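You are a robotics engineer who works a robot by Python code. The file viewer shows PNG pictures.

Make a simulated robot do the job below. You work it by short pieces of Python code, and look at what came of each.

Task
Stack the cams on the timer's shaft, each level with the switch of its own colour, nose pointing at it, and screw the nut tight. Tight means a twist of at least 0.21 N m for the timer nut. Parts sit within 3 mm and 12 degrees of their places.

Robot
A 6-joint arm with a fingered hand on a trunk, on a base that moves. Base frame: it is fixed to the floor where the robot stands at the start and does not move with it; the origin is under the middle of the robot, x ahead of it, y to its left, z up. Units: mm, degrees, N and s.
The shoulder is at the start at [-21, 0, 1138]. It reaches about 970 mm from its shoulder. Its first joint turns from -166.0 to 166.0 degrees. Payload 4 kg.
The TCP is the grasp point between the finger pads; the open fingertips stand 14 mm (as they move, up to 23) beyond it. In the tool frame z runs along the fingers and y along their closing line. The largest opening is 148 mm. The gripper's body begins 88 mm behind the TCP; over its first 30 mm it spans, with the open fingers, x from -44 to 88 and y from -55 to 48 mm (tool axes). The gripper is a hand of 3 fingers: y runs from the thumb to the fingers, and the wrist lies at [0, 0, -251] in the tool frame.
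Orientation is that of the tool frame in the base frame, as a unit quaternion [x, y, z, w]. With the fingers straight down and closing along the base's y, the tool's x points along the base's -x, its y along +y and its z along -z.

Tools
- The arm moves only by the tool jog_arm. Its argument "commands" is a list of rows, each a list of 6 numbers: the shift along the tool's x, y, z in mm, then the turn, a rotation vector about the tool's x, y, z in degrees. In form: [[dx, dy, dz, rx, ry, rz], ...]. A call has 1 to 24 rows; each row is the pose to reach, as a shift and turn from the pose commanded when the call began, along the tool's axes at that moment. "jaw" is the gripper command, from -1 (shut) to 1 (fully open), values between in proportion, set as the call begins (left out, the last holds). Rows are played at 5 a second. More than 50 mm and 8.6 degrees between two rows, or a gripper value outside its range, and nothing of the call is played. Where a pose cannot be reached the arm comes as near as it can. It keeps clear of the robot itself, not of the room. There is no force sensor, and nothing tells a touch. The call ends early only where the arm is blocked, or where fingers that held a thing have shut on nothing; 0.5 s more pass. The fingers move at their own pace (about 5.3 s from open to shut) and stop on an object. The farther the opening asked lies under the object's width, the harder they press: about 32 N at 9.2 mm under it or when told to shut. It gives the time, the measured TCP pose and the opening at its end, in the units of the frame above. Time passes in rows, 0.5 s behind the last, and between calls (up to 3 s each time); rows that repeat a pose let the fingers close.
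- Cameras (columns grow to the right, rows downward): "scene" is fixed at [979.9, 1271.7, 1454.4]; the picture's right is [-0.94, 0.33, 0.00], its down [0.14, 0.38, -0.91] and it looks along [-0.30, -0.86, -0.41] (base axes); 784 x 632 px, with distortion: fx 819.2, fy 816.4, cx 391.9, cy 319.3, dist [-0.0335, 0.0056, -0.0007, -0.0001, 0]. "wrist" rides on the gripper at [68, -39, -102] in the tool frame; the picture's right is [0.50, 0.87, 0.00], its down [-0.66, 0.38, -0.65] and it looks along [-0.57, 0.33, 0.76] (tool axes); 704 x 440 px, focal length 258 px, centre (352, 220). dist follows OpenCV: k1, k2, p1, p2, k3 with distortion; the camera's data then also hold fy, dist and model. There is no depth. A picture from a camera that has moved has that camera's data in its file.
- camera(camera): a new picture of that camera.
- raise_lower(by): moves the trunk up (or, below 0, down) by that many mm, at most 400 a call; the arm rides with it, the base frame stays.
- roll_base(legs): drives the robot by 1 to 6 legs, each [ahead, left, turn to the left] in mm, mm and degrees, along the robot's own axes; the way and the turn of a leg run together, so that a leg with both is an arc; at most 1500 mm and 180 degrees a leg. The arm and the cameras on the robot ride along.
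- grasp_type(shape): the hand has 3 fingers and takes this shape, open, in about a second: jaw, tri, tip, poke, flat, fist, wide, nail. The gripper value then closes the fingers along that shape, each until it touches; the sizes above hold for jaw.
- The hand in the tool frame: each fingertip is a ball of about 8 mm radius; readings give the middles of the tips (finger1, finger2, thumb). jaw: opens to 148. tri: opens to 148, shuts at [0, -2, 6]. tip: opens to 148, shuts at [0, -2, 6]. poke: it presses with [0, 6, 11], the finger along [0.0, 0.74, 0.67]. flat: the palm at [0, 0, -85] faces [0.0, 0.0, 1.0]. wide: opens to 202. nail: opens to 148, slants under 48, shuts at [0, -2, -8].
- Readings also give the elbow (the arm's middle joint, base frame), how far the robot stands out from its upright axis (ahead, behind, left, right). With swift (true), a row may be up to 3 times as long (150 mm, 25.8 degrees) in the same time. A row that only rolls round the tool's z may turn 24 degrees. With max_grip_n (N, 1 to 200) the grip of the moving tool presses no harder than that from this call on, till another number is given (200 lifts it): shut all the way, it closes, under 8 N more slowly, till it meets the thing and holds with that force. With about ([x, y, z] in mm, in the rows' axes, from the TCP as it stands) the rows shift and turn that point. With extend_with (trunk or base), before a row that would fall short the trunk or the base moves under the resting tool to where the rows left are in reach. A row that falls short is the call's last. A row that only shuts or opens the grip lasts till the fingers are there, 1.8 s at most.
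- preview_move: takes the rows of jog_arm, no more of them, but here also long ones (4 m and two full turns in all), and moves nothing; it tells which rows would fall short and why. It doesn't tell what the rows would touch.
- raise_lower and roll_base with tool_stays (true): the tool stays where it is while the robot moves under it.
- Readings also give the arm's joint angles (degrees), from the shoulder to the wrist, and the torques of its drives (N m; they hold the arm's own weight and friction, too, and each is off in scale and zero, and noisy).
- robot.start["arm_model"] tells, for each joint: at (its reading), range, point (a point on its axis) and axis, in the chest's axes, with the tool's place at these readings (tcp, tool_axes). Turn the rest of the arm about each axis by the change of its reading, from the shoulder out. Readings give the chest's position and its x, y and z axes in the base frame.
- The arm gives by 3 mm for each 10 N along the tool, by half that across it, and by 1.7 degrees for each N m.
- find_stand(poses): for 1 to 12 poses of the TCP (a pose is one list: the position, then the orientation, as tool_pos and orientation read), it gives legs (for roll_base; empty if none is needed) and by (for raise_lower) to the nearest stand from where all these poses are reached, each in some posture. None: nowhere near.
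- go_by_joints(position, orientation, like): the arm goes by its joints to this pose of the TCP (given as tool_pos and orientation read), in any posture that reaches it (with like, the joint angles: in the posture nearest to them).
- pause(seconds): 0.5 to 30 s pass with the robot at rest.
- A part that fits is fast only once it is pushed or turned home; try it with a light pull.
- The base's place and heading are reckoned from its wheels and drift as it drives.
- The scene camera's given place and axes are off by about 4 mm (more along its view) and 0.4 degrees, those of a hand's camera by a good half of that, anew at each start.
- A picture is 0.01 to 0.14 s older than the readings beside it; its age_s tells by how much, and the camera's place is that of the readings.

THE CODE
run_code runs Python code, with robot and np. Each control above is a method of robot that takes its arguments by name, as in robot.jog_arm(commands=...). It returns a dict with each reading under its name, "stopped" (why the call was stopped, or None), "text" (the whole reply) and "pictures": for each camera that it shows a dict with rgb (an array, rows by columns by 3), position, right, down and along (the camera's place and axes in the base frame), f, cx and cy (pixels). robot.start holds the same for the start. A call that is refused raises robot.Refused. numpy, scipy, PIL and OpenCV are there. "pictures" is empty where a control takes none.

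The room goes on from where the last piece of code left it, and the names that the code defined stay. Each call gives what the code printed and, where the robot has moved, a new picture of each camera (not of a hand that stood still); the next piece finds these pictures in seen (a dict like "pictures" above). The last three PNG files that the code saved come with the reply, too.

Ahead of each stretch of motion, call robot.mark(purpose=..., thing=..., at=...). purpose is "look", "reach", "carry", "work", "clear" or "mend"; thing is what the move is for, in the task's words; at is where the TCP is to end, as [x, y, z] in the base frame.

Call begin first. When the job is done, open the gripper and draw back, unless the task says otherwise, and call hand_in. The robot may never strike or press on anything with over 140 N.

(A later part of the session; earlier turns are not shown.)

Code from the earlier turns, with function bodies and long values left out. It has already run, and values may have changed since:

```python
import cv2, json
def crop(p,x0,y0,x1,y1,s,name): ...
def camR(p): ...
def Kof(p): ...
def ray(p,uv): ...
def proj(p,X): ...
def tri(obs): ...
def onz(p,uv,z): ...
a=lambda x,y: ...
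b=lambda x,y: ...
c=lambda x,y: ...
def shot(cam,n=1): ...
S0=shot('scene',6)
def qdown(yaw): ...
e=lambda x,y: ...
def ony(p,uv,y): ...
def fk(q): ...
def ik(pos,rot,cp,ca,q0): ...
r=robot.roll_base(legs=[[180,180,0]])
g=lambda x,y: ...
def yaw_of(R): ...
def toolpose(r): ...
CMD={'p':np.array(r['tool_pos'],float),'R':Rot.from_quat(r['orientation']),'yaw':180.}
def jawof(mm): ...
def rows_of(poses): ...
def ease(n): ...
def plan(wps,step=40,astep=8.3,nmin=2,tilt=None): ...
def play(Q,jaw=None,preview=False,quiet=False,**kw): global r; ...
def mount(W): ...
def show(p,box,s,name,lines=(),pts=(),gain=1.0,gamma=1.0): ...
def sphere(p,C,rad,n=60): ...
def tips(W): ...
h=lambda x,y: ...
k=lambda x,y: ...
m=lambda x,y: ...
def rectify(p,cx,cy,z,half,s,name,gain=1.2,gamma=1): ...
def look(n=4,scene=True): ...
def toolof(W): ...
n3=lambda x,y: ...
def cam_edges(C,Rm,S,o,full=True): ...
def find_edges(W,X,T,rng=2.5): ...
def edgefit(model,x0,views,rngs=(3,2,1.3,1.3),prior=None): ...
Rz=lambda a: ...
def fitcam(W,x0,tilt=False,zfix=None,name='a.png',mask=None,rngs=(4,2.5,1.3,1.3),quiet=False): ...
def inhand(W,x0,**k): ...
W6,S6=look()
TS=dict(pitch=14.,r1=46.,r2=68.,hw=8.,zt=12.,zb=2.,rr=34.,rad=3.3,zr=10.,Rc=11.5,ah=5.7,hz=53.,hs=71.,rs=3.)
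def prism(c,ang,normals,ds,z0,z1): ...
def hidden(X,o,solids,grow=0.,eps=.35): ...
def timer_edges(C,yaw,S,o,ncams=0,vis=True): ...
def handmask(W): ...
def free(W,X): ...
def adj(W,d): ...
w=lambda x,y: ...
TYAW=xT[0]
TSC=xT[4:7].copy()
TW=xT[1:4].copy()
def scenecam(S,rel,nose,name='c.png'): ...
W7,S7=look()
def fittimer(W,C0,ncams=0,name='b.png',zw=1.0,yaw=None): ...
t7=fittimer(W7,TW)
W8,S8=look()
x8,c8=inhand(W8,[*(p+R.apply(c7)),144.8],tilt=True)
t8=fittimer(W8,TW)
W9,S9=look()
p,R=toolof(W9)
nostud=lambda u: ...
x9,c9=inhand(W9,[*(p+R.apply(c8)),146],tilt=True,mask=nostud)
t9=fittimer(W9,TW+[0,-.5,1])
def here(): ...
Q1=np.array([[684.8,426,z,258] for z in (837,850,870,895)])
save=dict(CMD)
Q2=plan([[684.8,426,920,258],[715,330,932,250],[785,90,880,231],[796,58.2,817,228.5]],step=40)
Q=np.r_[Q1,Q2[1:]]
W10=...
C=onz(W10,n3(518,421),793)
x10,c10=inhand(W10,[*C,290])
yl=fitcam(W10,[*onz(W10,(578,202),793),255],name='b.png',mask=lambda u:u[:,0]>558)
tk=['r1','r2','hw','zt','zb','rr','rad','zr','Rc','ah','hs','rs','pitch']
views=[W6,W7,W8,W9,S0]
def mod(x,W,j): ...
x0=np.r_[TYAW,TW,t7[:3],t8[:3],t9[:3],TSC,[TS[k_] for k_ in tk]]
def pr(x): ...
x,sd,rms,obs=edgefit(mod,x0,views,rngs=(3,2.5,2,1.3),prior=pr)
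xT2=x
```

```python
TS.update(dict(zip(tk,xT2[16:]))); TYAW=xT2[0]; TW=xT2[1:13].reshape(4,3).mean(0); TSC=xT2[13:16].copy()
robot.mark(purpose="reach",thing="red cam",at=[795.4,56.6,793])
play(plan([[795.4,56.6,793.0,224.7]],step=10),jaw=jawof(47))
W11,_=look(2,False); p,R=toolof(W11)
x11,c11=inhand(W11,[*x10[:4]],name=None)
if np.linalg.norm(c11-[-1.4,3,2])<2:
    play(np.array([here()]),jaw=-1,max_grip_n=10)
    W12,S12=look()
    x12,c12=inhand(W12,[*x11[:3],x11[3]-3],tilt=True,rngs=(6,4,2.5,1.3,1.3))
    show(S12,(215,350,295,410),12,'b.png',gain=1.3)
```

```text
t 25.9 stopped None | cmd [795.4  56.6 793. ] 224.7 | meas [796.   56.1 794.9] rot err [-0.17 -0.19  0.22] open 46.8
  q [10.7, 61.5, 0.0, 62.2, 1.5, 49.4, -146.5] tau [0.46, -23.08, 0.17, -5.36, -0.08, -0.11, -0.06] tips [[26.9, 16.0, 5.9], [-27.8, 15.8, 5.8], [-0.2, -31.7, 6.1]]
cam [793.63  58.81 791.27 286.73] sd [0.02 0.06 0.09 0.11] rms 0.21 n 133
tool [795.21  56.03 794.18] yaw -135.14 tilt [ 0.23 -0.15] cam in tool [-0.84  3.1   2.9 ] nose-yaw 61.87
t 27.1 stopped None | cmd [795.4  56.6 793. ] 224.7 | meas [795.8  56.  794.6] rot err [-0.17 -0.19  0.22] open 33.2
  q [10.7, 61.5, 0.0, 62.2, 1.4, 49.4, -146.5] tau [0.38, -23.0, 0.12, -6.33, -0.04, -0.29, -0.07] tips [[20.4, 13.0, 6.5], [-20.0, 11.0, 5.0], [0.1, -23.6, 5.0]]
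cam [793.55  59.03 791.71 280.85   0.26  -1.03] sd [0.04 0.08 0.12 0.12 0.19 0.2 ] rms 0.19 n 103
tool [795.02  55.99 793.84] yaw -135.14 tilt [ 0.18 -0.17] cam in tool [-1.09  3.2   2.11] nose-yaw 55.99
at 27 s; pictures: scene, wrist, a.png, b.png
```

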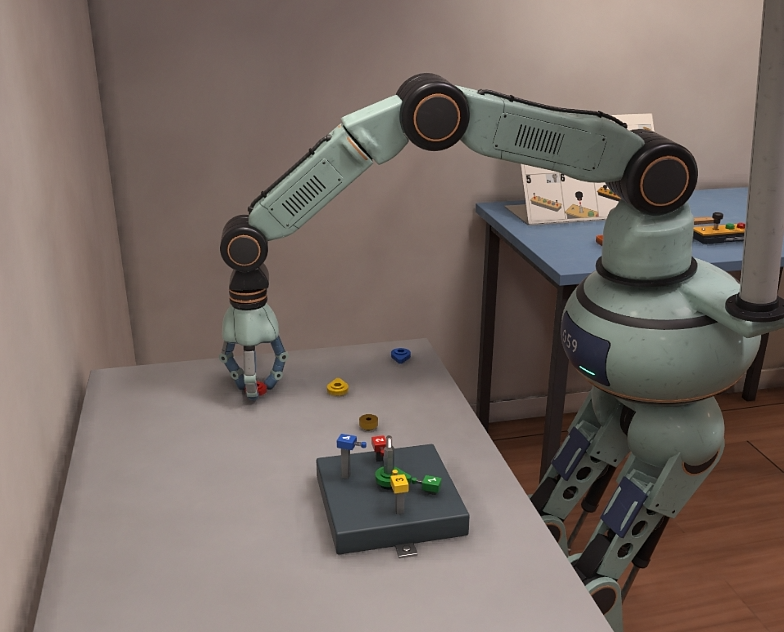

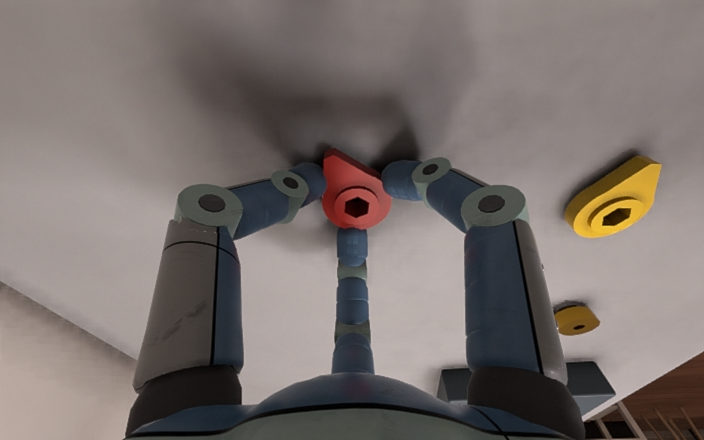

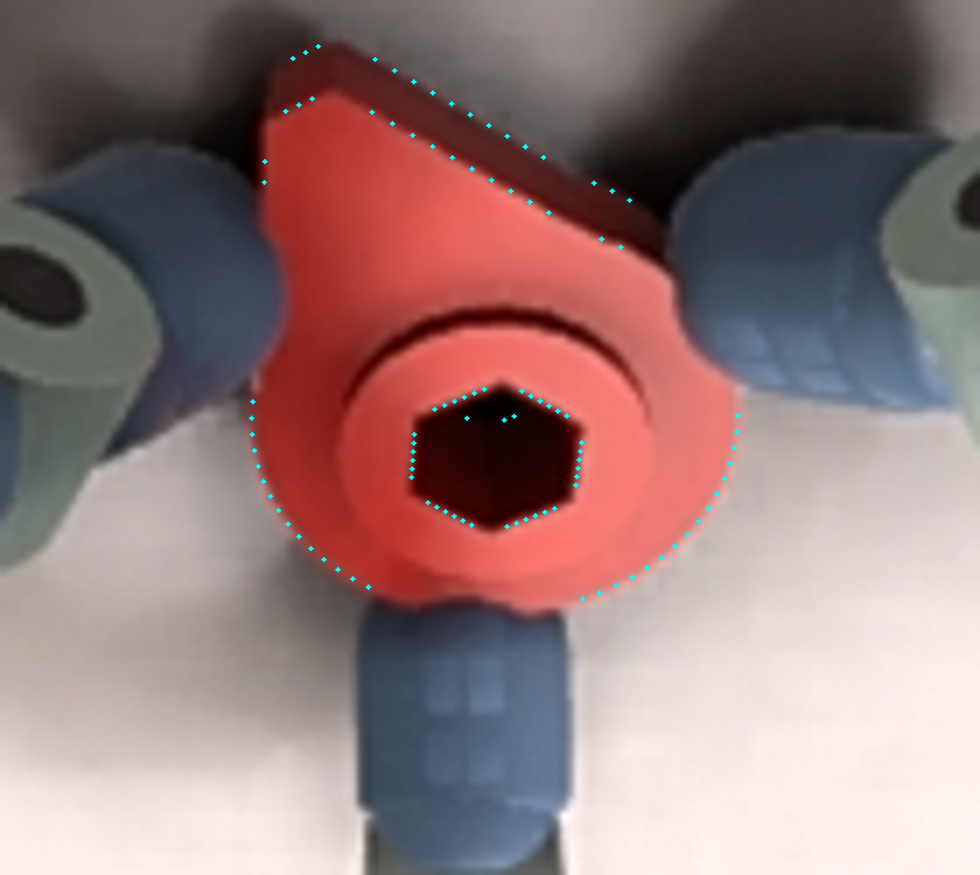

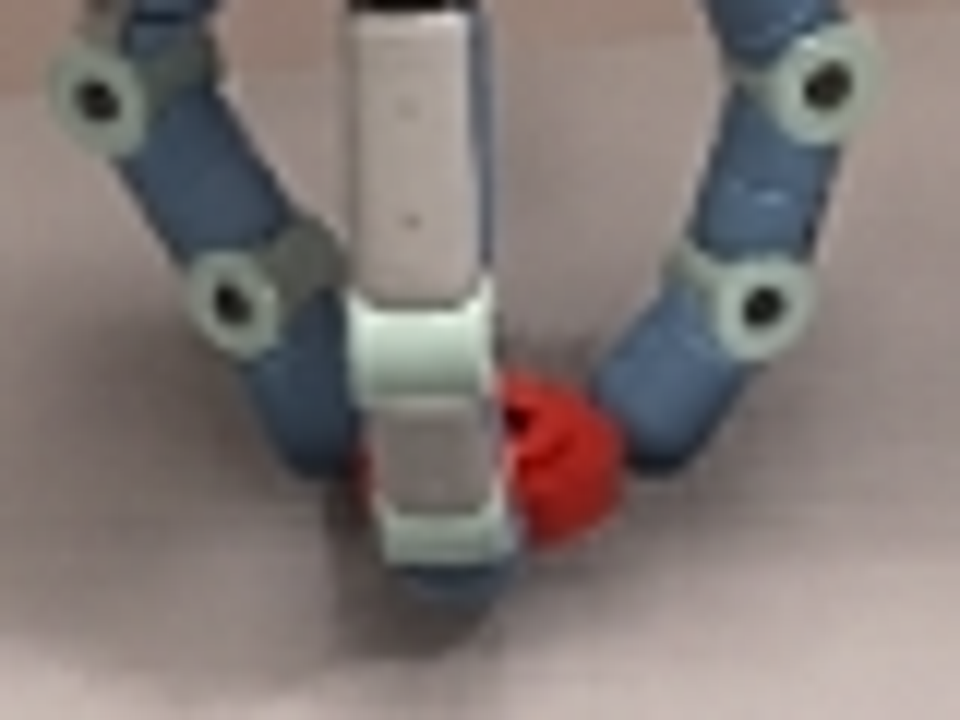

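```python
OFF=np.array([1.4,-1.1,0]); SH=np.array([684.7,424.5])
def over(c_,yaw): return SH-qdown(yaw).apply(c_+OFF)[:2]
xy=over(c12,207.6); print(xy)
robot.mark(purpose="carry",thing="red cam",at=[float(xy[0]),float(xy[1]),845])
Q=plan([[795.4,56.6,812,224.7],[770,140,900,221],[705,365,925,210],[*xy,909,207.6]]); print(len(Q),Q[:3],Q[-5:])
play(Q)
W13,S13=look()
p,R=toolof(W13)
x13,c13=inhand(W13,[*(p+R.apply(c12)),263.7],tilt=True)
W13['hm']=handmask(W13); cv2.fillPoly(W13['hm'],[np.array([(318,140),(340,140),(385,175),(318,200)],np.int32)],0)
t13=fittimer(W13,TW,ncams=1); print('rel',x13[:3]-t13[:3],x13[3]-t13[3]); scenecam(S13,x13[:3]-t13[:3],x13[3])
```

```text
[685.95 422.78]
15 [[795.4   56.6  802.32 224.7 ]
 [794.93  58.11 820.77 224.63]
 [790.91  71.21 844.99 224.06]] [[713.66 336.58 924.36 211.3 ]
 [702.73 372.18 924.73 209.69]
 [694.3  398.2  919.3  208.58]
 [688.74 414.72 912.75 207.91]
 [685.95 422.78 909.   207.6 ]]
t 30.6 stopped None | cmd [685.95 422.78 909.  ] 207.6 | meas [686.2 421.8 910.2] rot err [ 0.05 -0.22  0.17] open 33.5
  q [-25.0, 40.8, 0.0, 85.1, -3.9, 47.8, -90.4] tau [-0.5, -20.45, 0.23, -5.73, 0.04, -0.11, -0.14] tips [[21.9, 12.2, 5.7], [-19.5, 11.3, 4.5], [0.1, -23.6, 5.0]]
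cam [684.11 425.72 908.85 264.12   1.04  -0.77] sd [0.07 0.1  0.18 0.2  0.26 0.29] rms 0.28 n 100
tool [684.85 422.41 910.74] yaw -152.29 tilt [0.12 0.13] cam in tool [-0.88  3.28  1.89] nose-yaw 56.41
timer [684.38 424.64 818.88  83.66] sd [0.05 0.06 0.13 0.05] rms 0.32 n 89
rel [-0.27  1.08 89.97] 180.4591868397663
scene: hole right of shaft 0.90 (wrist says 0.61), dz 0.62 rms 0.28
at 31 s; pictures: scene, wrist, a.png, b.png, c.png
```

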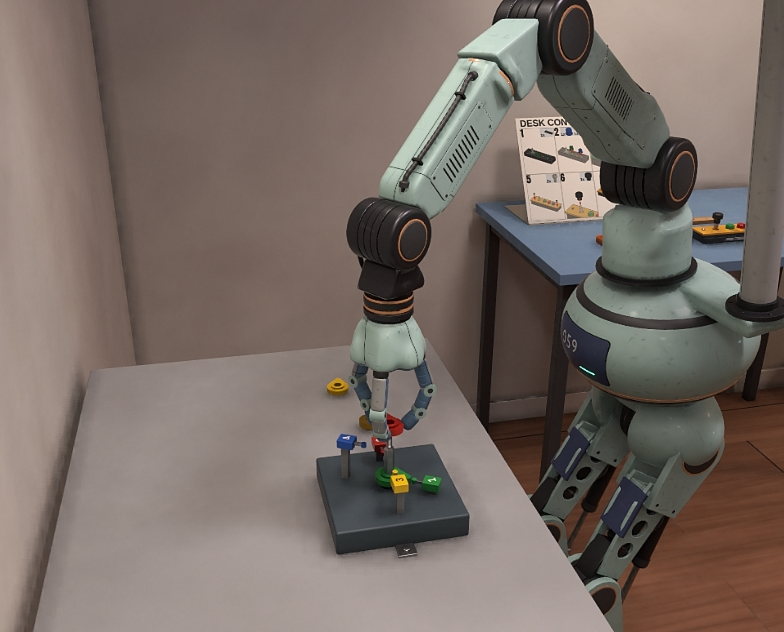

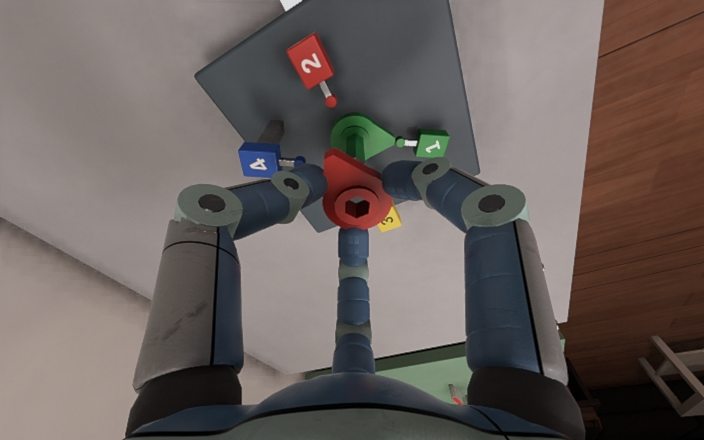

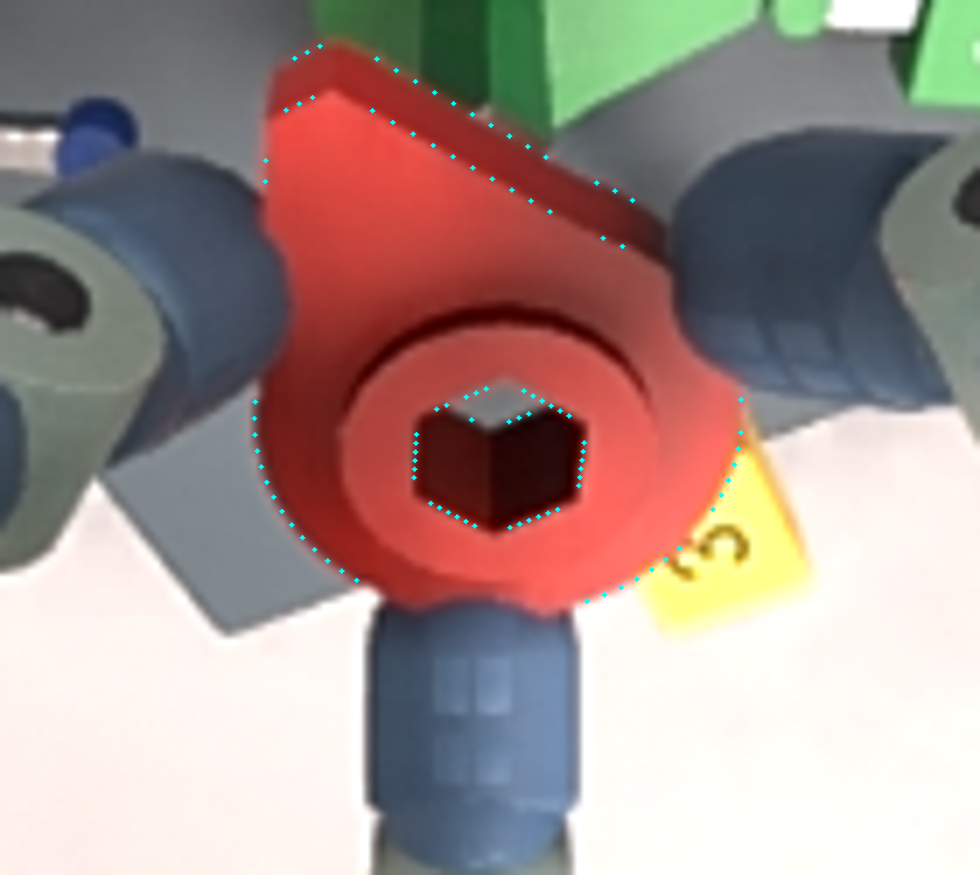

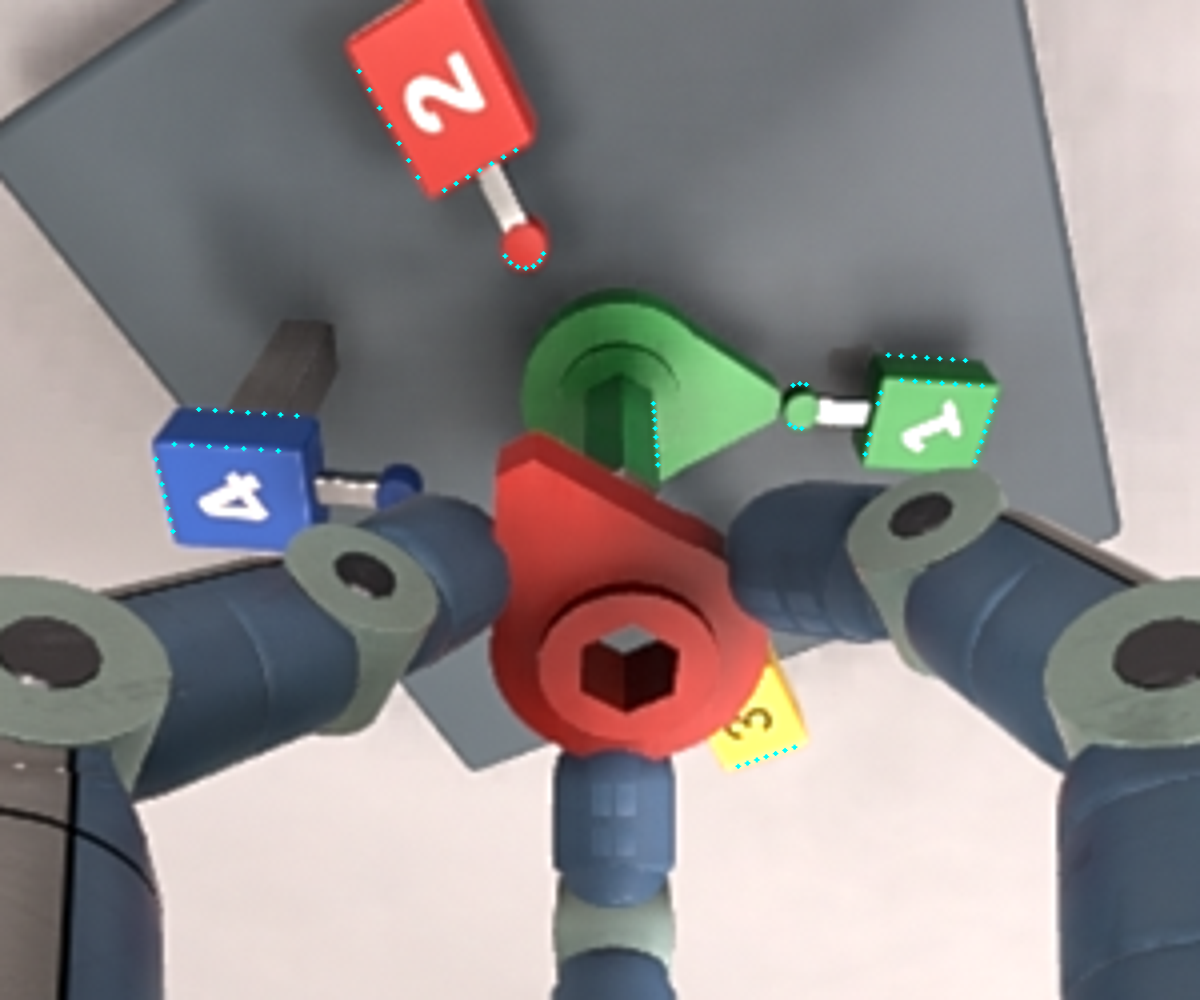

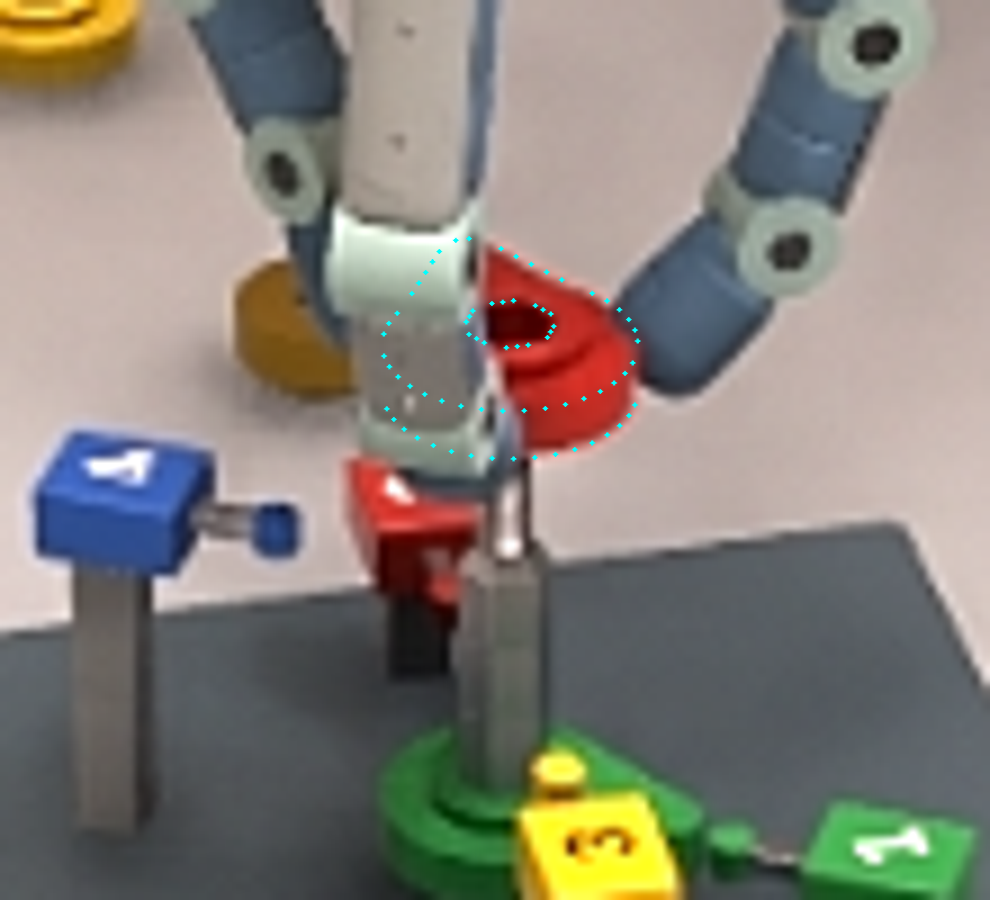

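```python
xy=CMD['p'][:2]+[.35,-.8]
Q=np.array([[*xy,z,y] for z,y in [(904,207.1),(897,207.1),(891,207.1),(887,207.1),(883.5,207.1),(880,207.1),(875,206.8),(867,206.5),(859,206.5),(852,206.5),(847.5,206.5),(845.5,206.5)]])
play(Q)
W14,S14=look()
p,R=toolof(W14)
nostud=lambda u:~((np.abs(u[:,0]-357)<17)&(u[:,1]>185))
x14,c14=inhand(W14,[*(p+R.apply(c13)),263.2],tilt=True,mask=nostud)
W14['hm']=W13['hm']
t14=fittimer(W14,t13[:3],ncams=2); print('rel',x14[:3]-t14[:3],x14[3]-t14[3]); show(S14,(330,410,450,520),9,'c.png',gain=1.4)
```

```text
t 33.2 stopped None | cmd [686.3  421.98 845.5 ] 206.5 | meas [687.9 421.4 848.8] rot err [ 0.14 -0.09  0.21] open 32.3
  q [-24.6, 47.0, 0.0, 84.9, -4.2, 41.7, -89.3] tau [-0.88, -19.69, 0.18, -5.26, -0.08, -0.17, -0.08] tips [[21.9, 12.2, 5.7], [-20.1, 12.3, 6.6], [-0.4, -22.7, 6.3]]
cam [685.72 423.93 846.71 263.62  -0.06   0.66] sd [0.08 0.09 0.17 0.16 0.3  0.24] rms 0.20 n 64
tool [686.68 420.86 847.78] yaw -153.23 tilt [0.09 0.1 ] cam in tool [-0.53  3.17  1.07] nose-yaw 56.85
timer [686.13 424.15 817.8   83.83] sd [0.06 0.06 0.08 0.04] rms 0.27 n 53
rel [-0.41 -0.21 28.91] 179.79504628878033
at 33 s; pictures: scene, wrist, a.png, b.png, c.png
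```

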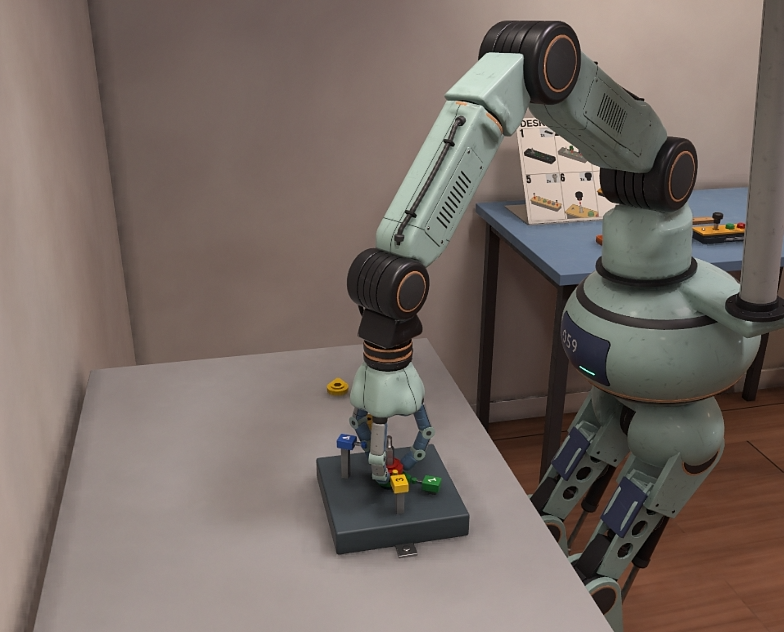

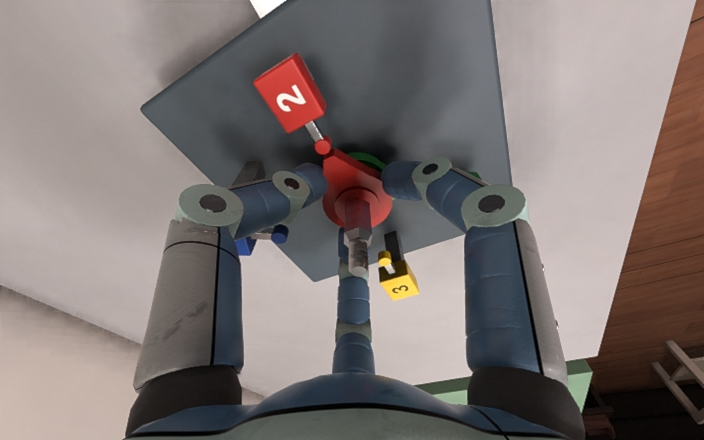

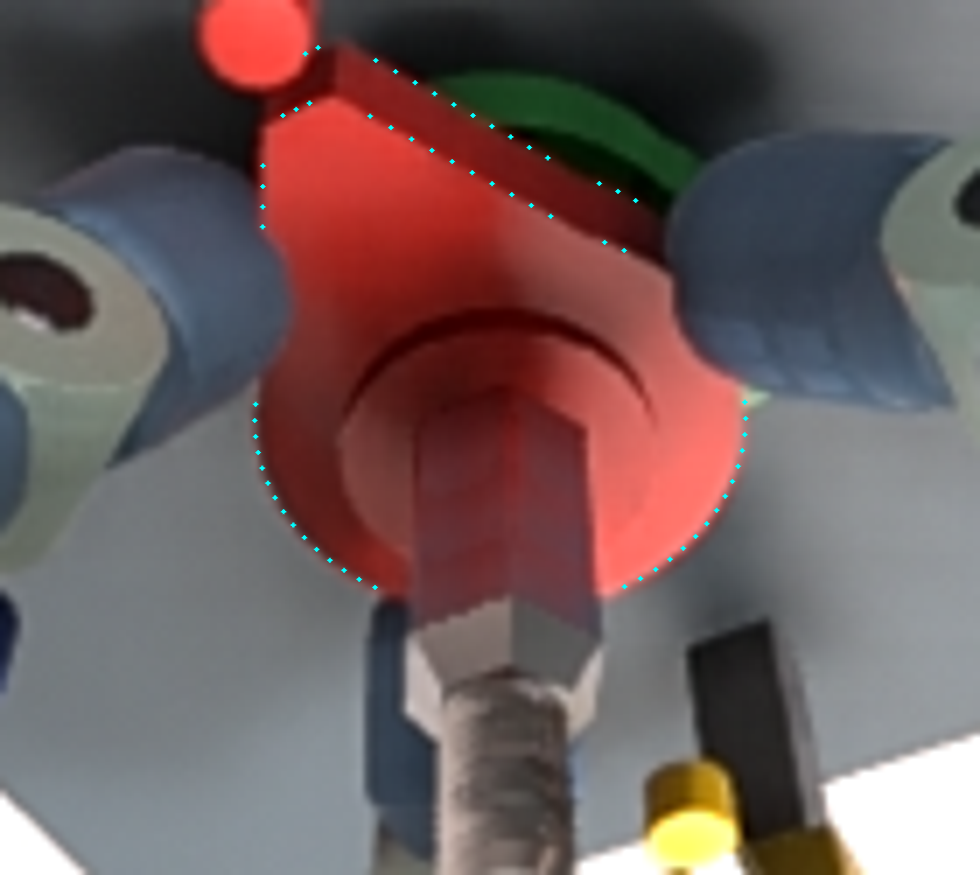

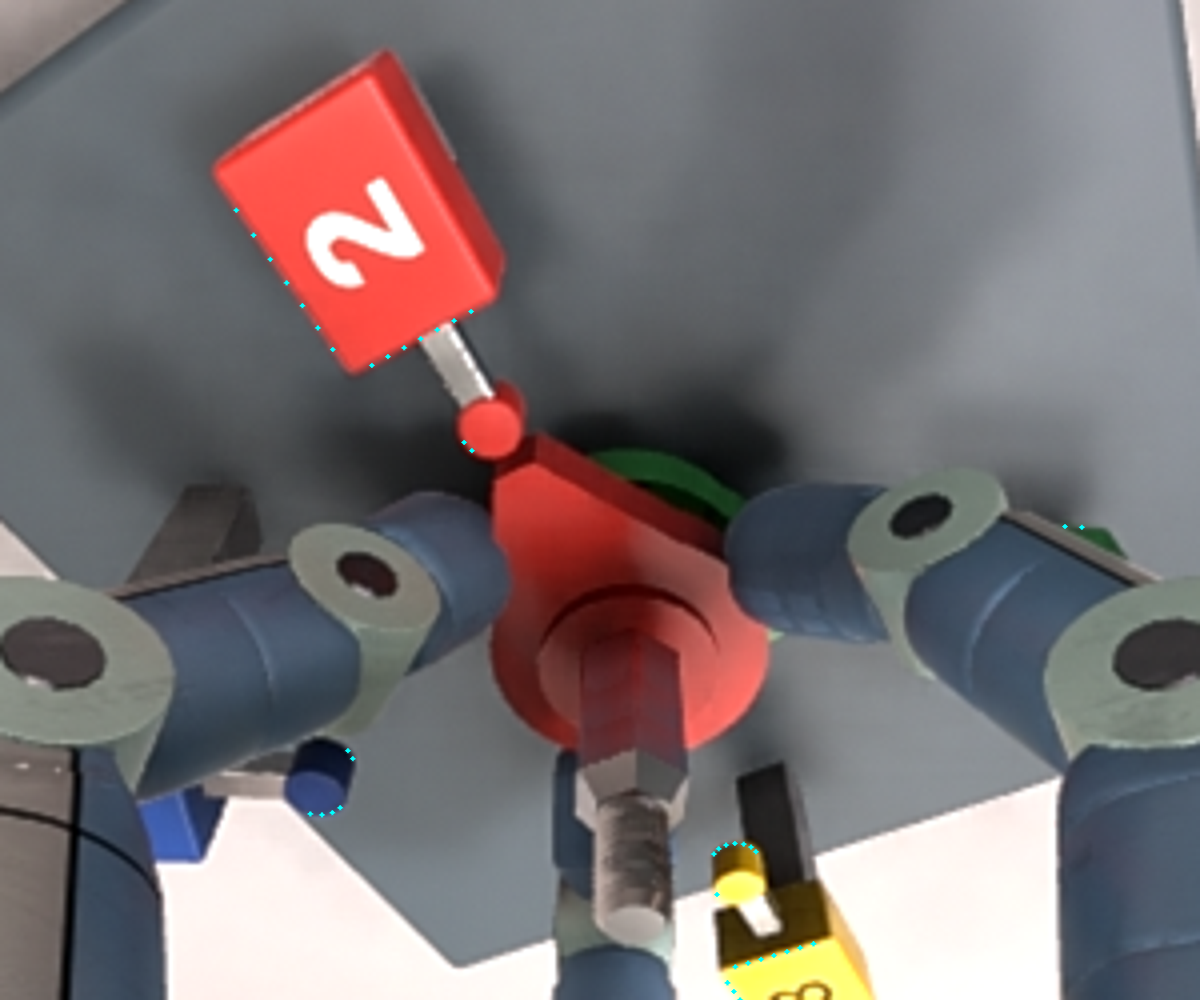

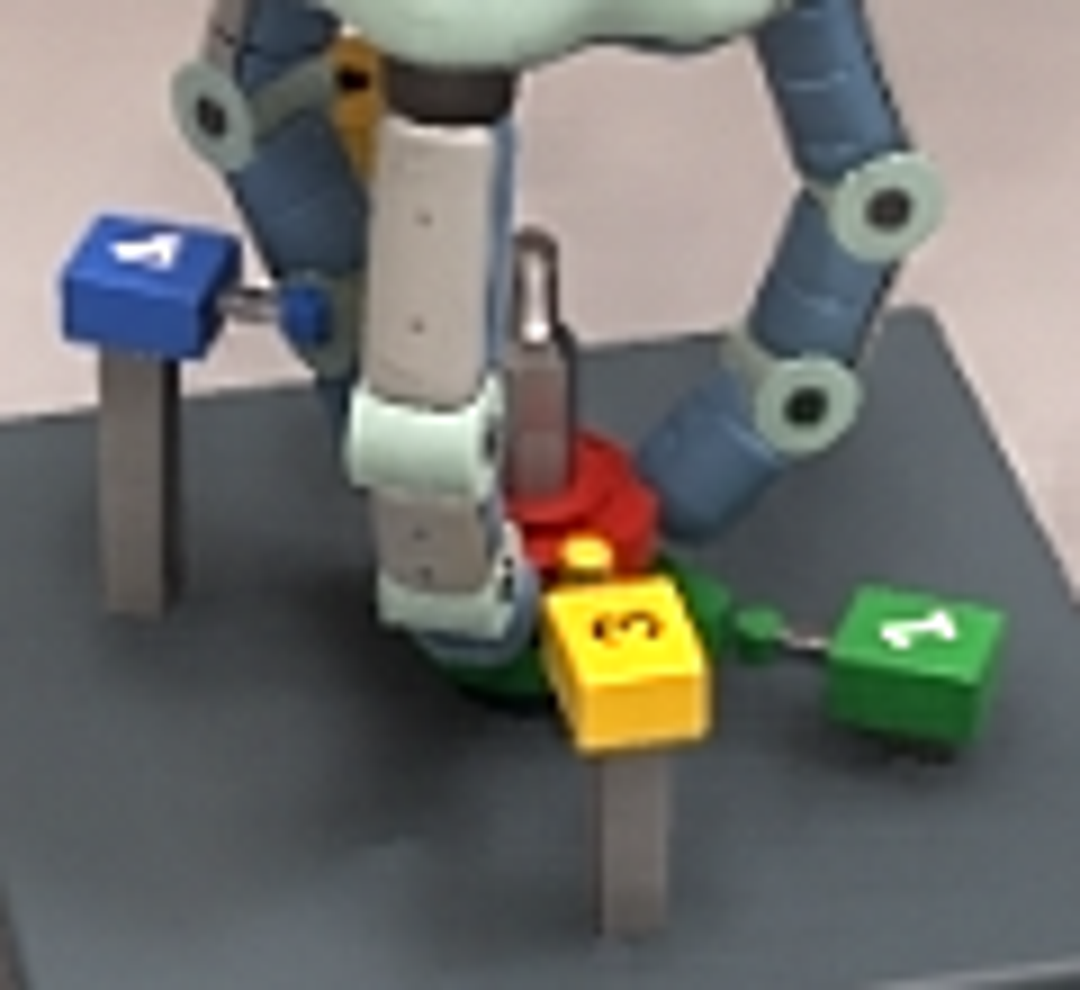

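```python
def leave(thing,nxt,wps,zs,at,open2=52,**k):
    h_=here()
    robot.mark(purpose="clear",thing=thing,at=[float(h_[0]),float(h_[1]),920])
    play(np.array([h_]),jaw=jawof(46))
    assert r['opening']>41
    Q1=np.array([[h_[0],h_[1],z,h_[3]] for z in zs])
    save=dict(CMD); CMD.update(p=Q1[-1,:3].copy())
    Q2=plan([[h_[0],h_[1],920,h_[3]]]+wps,**k); CMD.update(save)
    Q=np.r_[Q1,Q2[1:]]; print(len(Q),Q[len(zs)-1:len(zs)+3])
    robot.mark(purpose="reach",thing=nxt,at=at)
    play(Q,jaw=jawof(open2))
leave("red cam","yellow cam",[[680,330,932,211],[667,135,880,221],[664,98.3,817,222.5]],(852,868,892),[664,98,793])
W15,S15=look()
show(S15,(330,410,450,520),9,'c.png',gain=1.4)
x15,c15=inhand(W15,[*yl[:2],792,252.6],rngs=(6,4,2.5,1.3,1.3))
```

```text
t 34.2 stopped None | cmd [686.3  421.98 845.5 ] 206.5 | meas [686.7 420.4 846.5] rot err [ 0.14 -0.09  0.21] open 45.9
  q [-24.6, 47.1, 0.0, 84.9, -4.2, 41.6, -89.3] tau [-0.87, -21.67, 0.17, -5.42, -0.06, -0.07, -0.09] tips [[26.8, 16.5, 6.0], [-26.7, 16.9, 6.5], [0.0, -31.6, 6.0]]
16 [[686.3  421.98 892.   206.5 ]
 [686.3  421.98 919.34 206.5 ]
 [684.6  397.3  927.71 207.7 ]
 [682.12 361.1  931.03 209.47]]
t 37.8 stopped None | cmd [664.   98.3 817. ] 222.5 | meas [664.2  97.4 816.5] rot err [0.17 0.19 0.06] open 51.3
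  q [9.1, 43.1, 0.0, 100.4, 2.4, 29.9, -143.8] tau [0.35, -20.16, 0.2, -4.4, -0.13, -0.16, -0.05] tips [[29.2, 17.1, 5.8], [-29.9, 16.5, 6.3], [0.1, -34.3, 5.5]]
cam [663.74  99.72 792.73 252.53] sd [0.03 0.08 0.12 1.01] rms 0.20 n 93
tool [664.24  95.86 817.3 ] yaw -137.32 tilt [-0.19  0.06] cam in tool [-2.29  3.1  24.57] nose-yaw 29.85
at 38 s; pictures: scene, wrist, c.png, a.png
```

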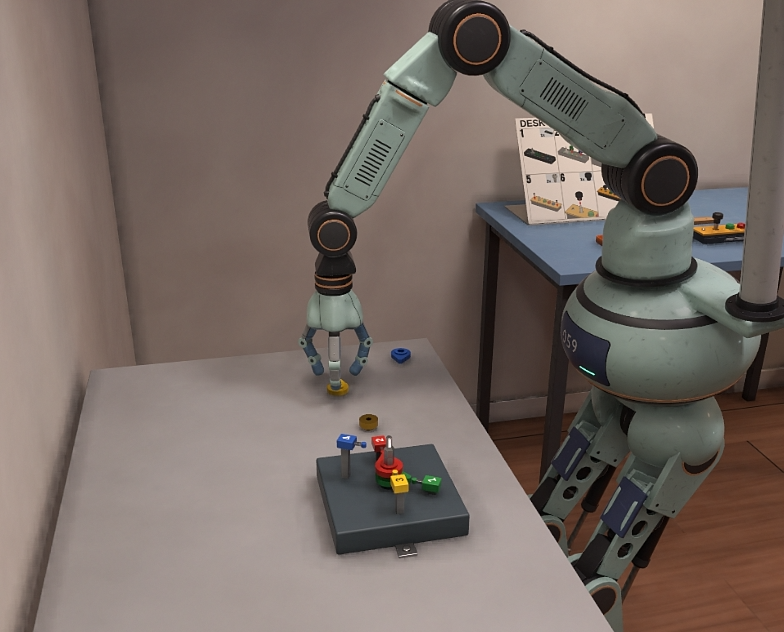

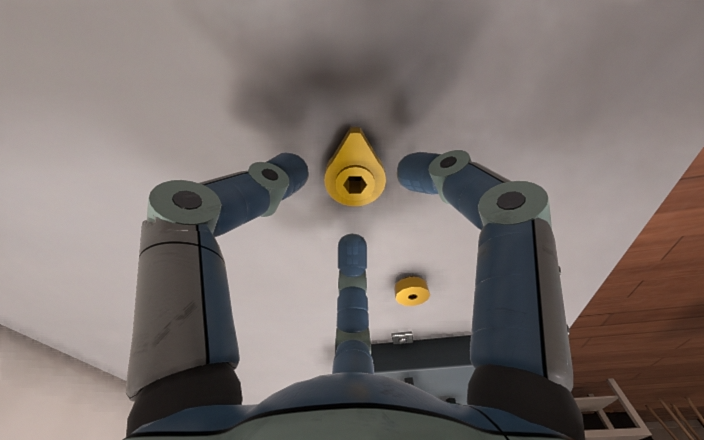

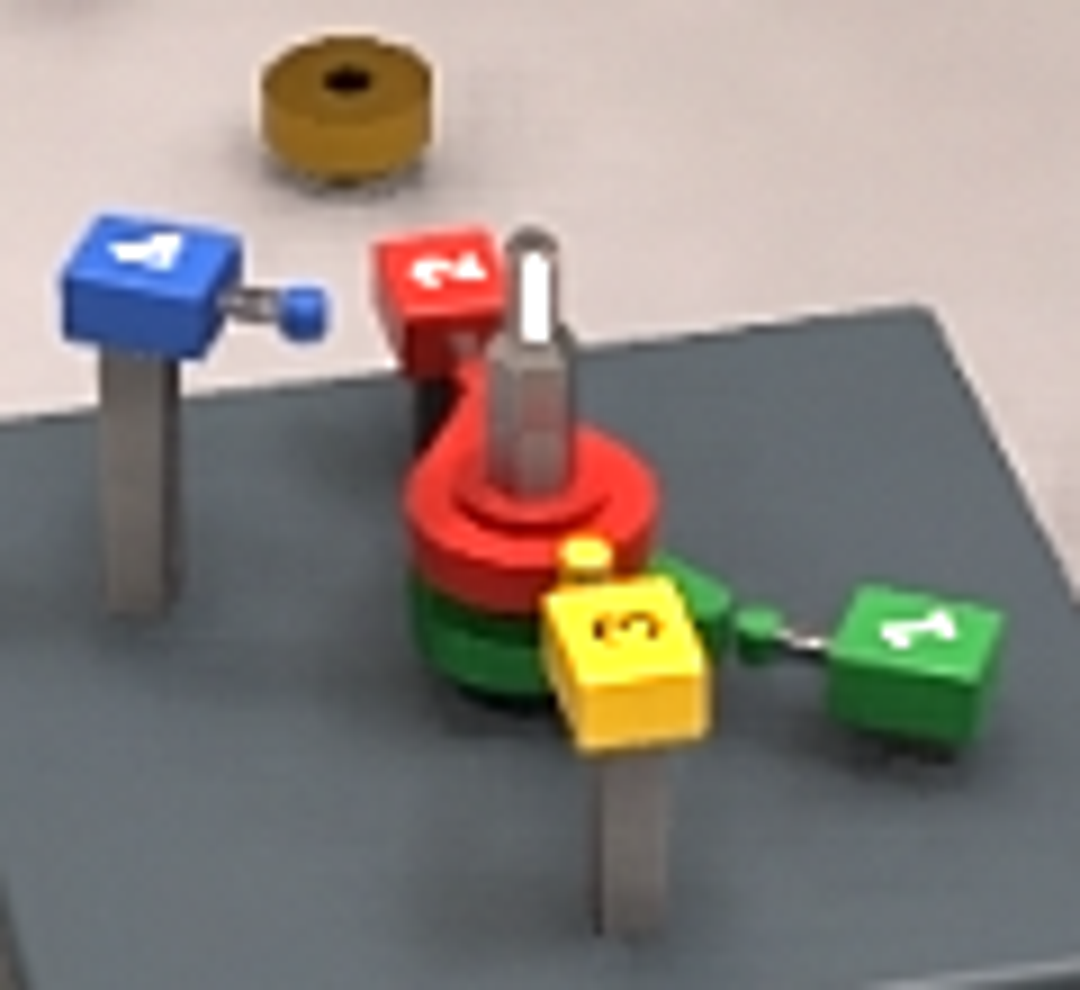

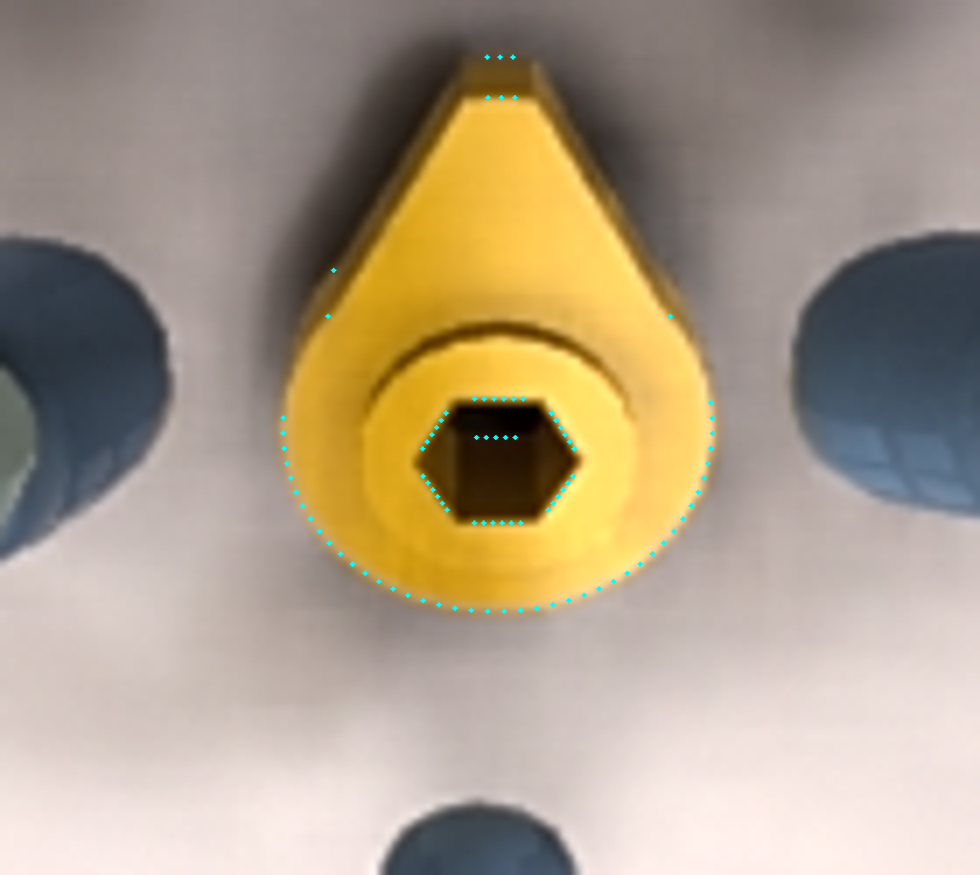

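```python
def grab(c_,xc,thing,yaw=None,tgt=(-1.1,1.1,2.0)):
    P_=CMD['p']+CMD['R'].apply(c_-np.array(tgt)); yaw=CMD['yaw'] if yaw is None else yaw
    robot.mark(purpose="reach",thing=thing,at=[float(v) for v in P_])
    play(plan([[*P_,yaw]],step=10),jaw=jawof(46))
    W,_=look(2,False); x,c1=inhand(W,[*xc[:4]],name=None)
    assert np.linalg.norm(c1-tgt)<2.2
    play(np.array([here()]),jaw=-1,max_grip_n=10)
    W,_=look(2,False); x,c2=inhand(W,[*x[:4]],tilt=True,rngs=(6,4,2.5,1.3,1.3),name=None)
    assert 29<r['opening']<38 and np.linalg.norm(c2-tgt)<2.5
    return (x[3]-yaw_of(toolof(W)[1])+180)%360-180,c2
ny,c17=grab(c15,x15,"yellow cam")
yaw=83.7-ny-.15; xy=over(c17,yaw); print(xy,yaw)
h_=here()
Q=plan([[h_[0],h_[1],808,h_[3]-3],[668,150,900,175],[682,370,925,75],[*xy,909,yaw]],astep=8.5); print(len(Q),Q[:4],Q[-4:])
if len(Q)<=24:
    robot.mark(purpose="carry",thing="yellow cam",at=[float(xy[0]),float(xy[1]),859.5])
    play(Q)
    W18,S18=look()
    p,R=toolof(W18)
    x18,c18=inhand(W18,[*(p+R.apply(c17)),83.7],tilt=True)
    W18['hm']=handmask(W18); cv2.fillPoly(W18['hm'],[np.array([(342,135),(366,135),(390,185),(318,185)],np.int32)],0)
    t18=fittimer(W18,TW+[1,-2,1],ncams=2); print('rel',x18[:3]-t18[:3],x18[3]-t18[3]); scenecam(S18,x18[:3]-t18[:3],x18[3])
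```

```text
t 39.0 stopped None | cmd [663.53 100.57 794.43] 222.5 | meas [664.1  99.5 796.1] rot err [0.21 0.08 0.06] open 46.0
  q [8.7, 45.8, 0.0, 99.9, 2.4, 27.7, -143.5] tau [0.26, -19.77, 0.17, -4.17, -0.02, -0.18, -0.08] tips [[26.5, 14.5, 6.0], [-26.7, 14.6, 6.6], [-0.2, -30.7, 6.3]]
cam [662.96 100.78 791.72 253.11] sd [0.03 0.08 0.11 0.96] rms 0.21 n 98
tool [663.15  99.55 794.81] yaw -137.37 tilt [-0.17  0.06] cam in tool [-0.71  1.03  3.09] nose-yaw 30.48
t 40.5 stopped None | cmd [663.53 100.57 794.43] 222.5 | meas [664.   99.5 796.1] rot err [0.21 0.08 0.06] open 32.7
  q [8.8, 45.8, 0.0, 100.0, 2.4, 27.7, -143.5] tau [0.5, -19.92, 0.14, -4.38, -0.02, -0.07, -0.09] tips [[19.9, 12.7, 5.4], [-21.1, 11.7, 5.5], [0.2, -22.3, 5.3]]
cam [662.76 102.82 792.86 249.51  -0.46   0.52] sd [0.03 0.09 0.12 0.12 0.17 0.17] rms 0.17 n 95
tool [663.06  99.54 794.71] yaw -137.37 tilt [-0.16  0.06] cam in tool [-2.    2.61  1.85] nose-yaw 26.88
[683.76 425.83] 56.67046932579017
23 [[663.53 100.57 804.   220.52]
 [663.62 101.49 818.62 216.38]
 [664.07 106.17 837.2  210.15]
 [664.9  114.93 858.4  201.86]] [[682.62 386.59 923.11  69.12]
 [683.23 405.39 917.31  62.89]
 [683.6  418.81 911.89  58.74]
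 [683.76 425.83 909.    56.67]]
t 45.5 stopped None | cmd [683.76 425.83 909.  ] 56.67046932579017 | meas [684.  425.6 910.3] rot err [ 0.21 -0.15  0.05] open 33.0
  q [-25.3, 40.8, 0.0, 85.4, -3.8, 47.6, 61.0] tau [-0.67, -21.11, 0.17, -5.77, 0.03, -0.18, -0.15] tips [[21.6, 12.6, 5.1], [-21.1, 11.7, 5.5], [0.2, -22.3, 5.3]]
cam [684.41 423.32 907.88  83.74   1.78  -0.13] sd [0.03 0.11 0.16 0.16 0.2  0.23] rms 0.25 n 104
tool [683.24 425.62 909.05] yaw 56.70 tilt [0.09 0.18] cam in tool [-1.29  2.24  1.17] nose-yaw 27.05
timer [684.33 420.55 818.34  83.3 ] sd [0.15 0.13 0.38 0.13] rms 0.43 n 66
rel [ 0.07  2.77 89.53] 0.44343033574133983
scene: hole right of shaft 1.11 (wrist says 0.85), dz 0.26 rms 0.09
at 46 s; pictures: scene, wrist, a.png, b.png, c.png
```

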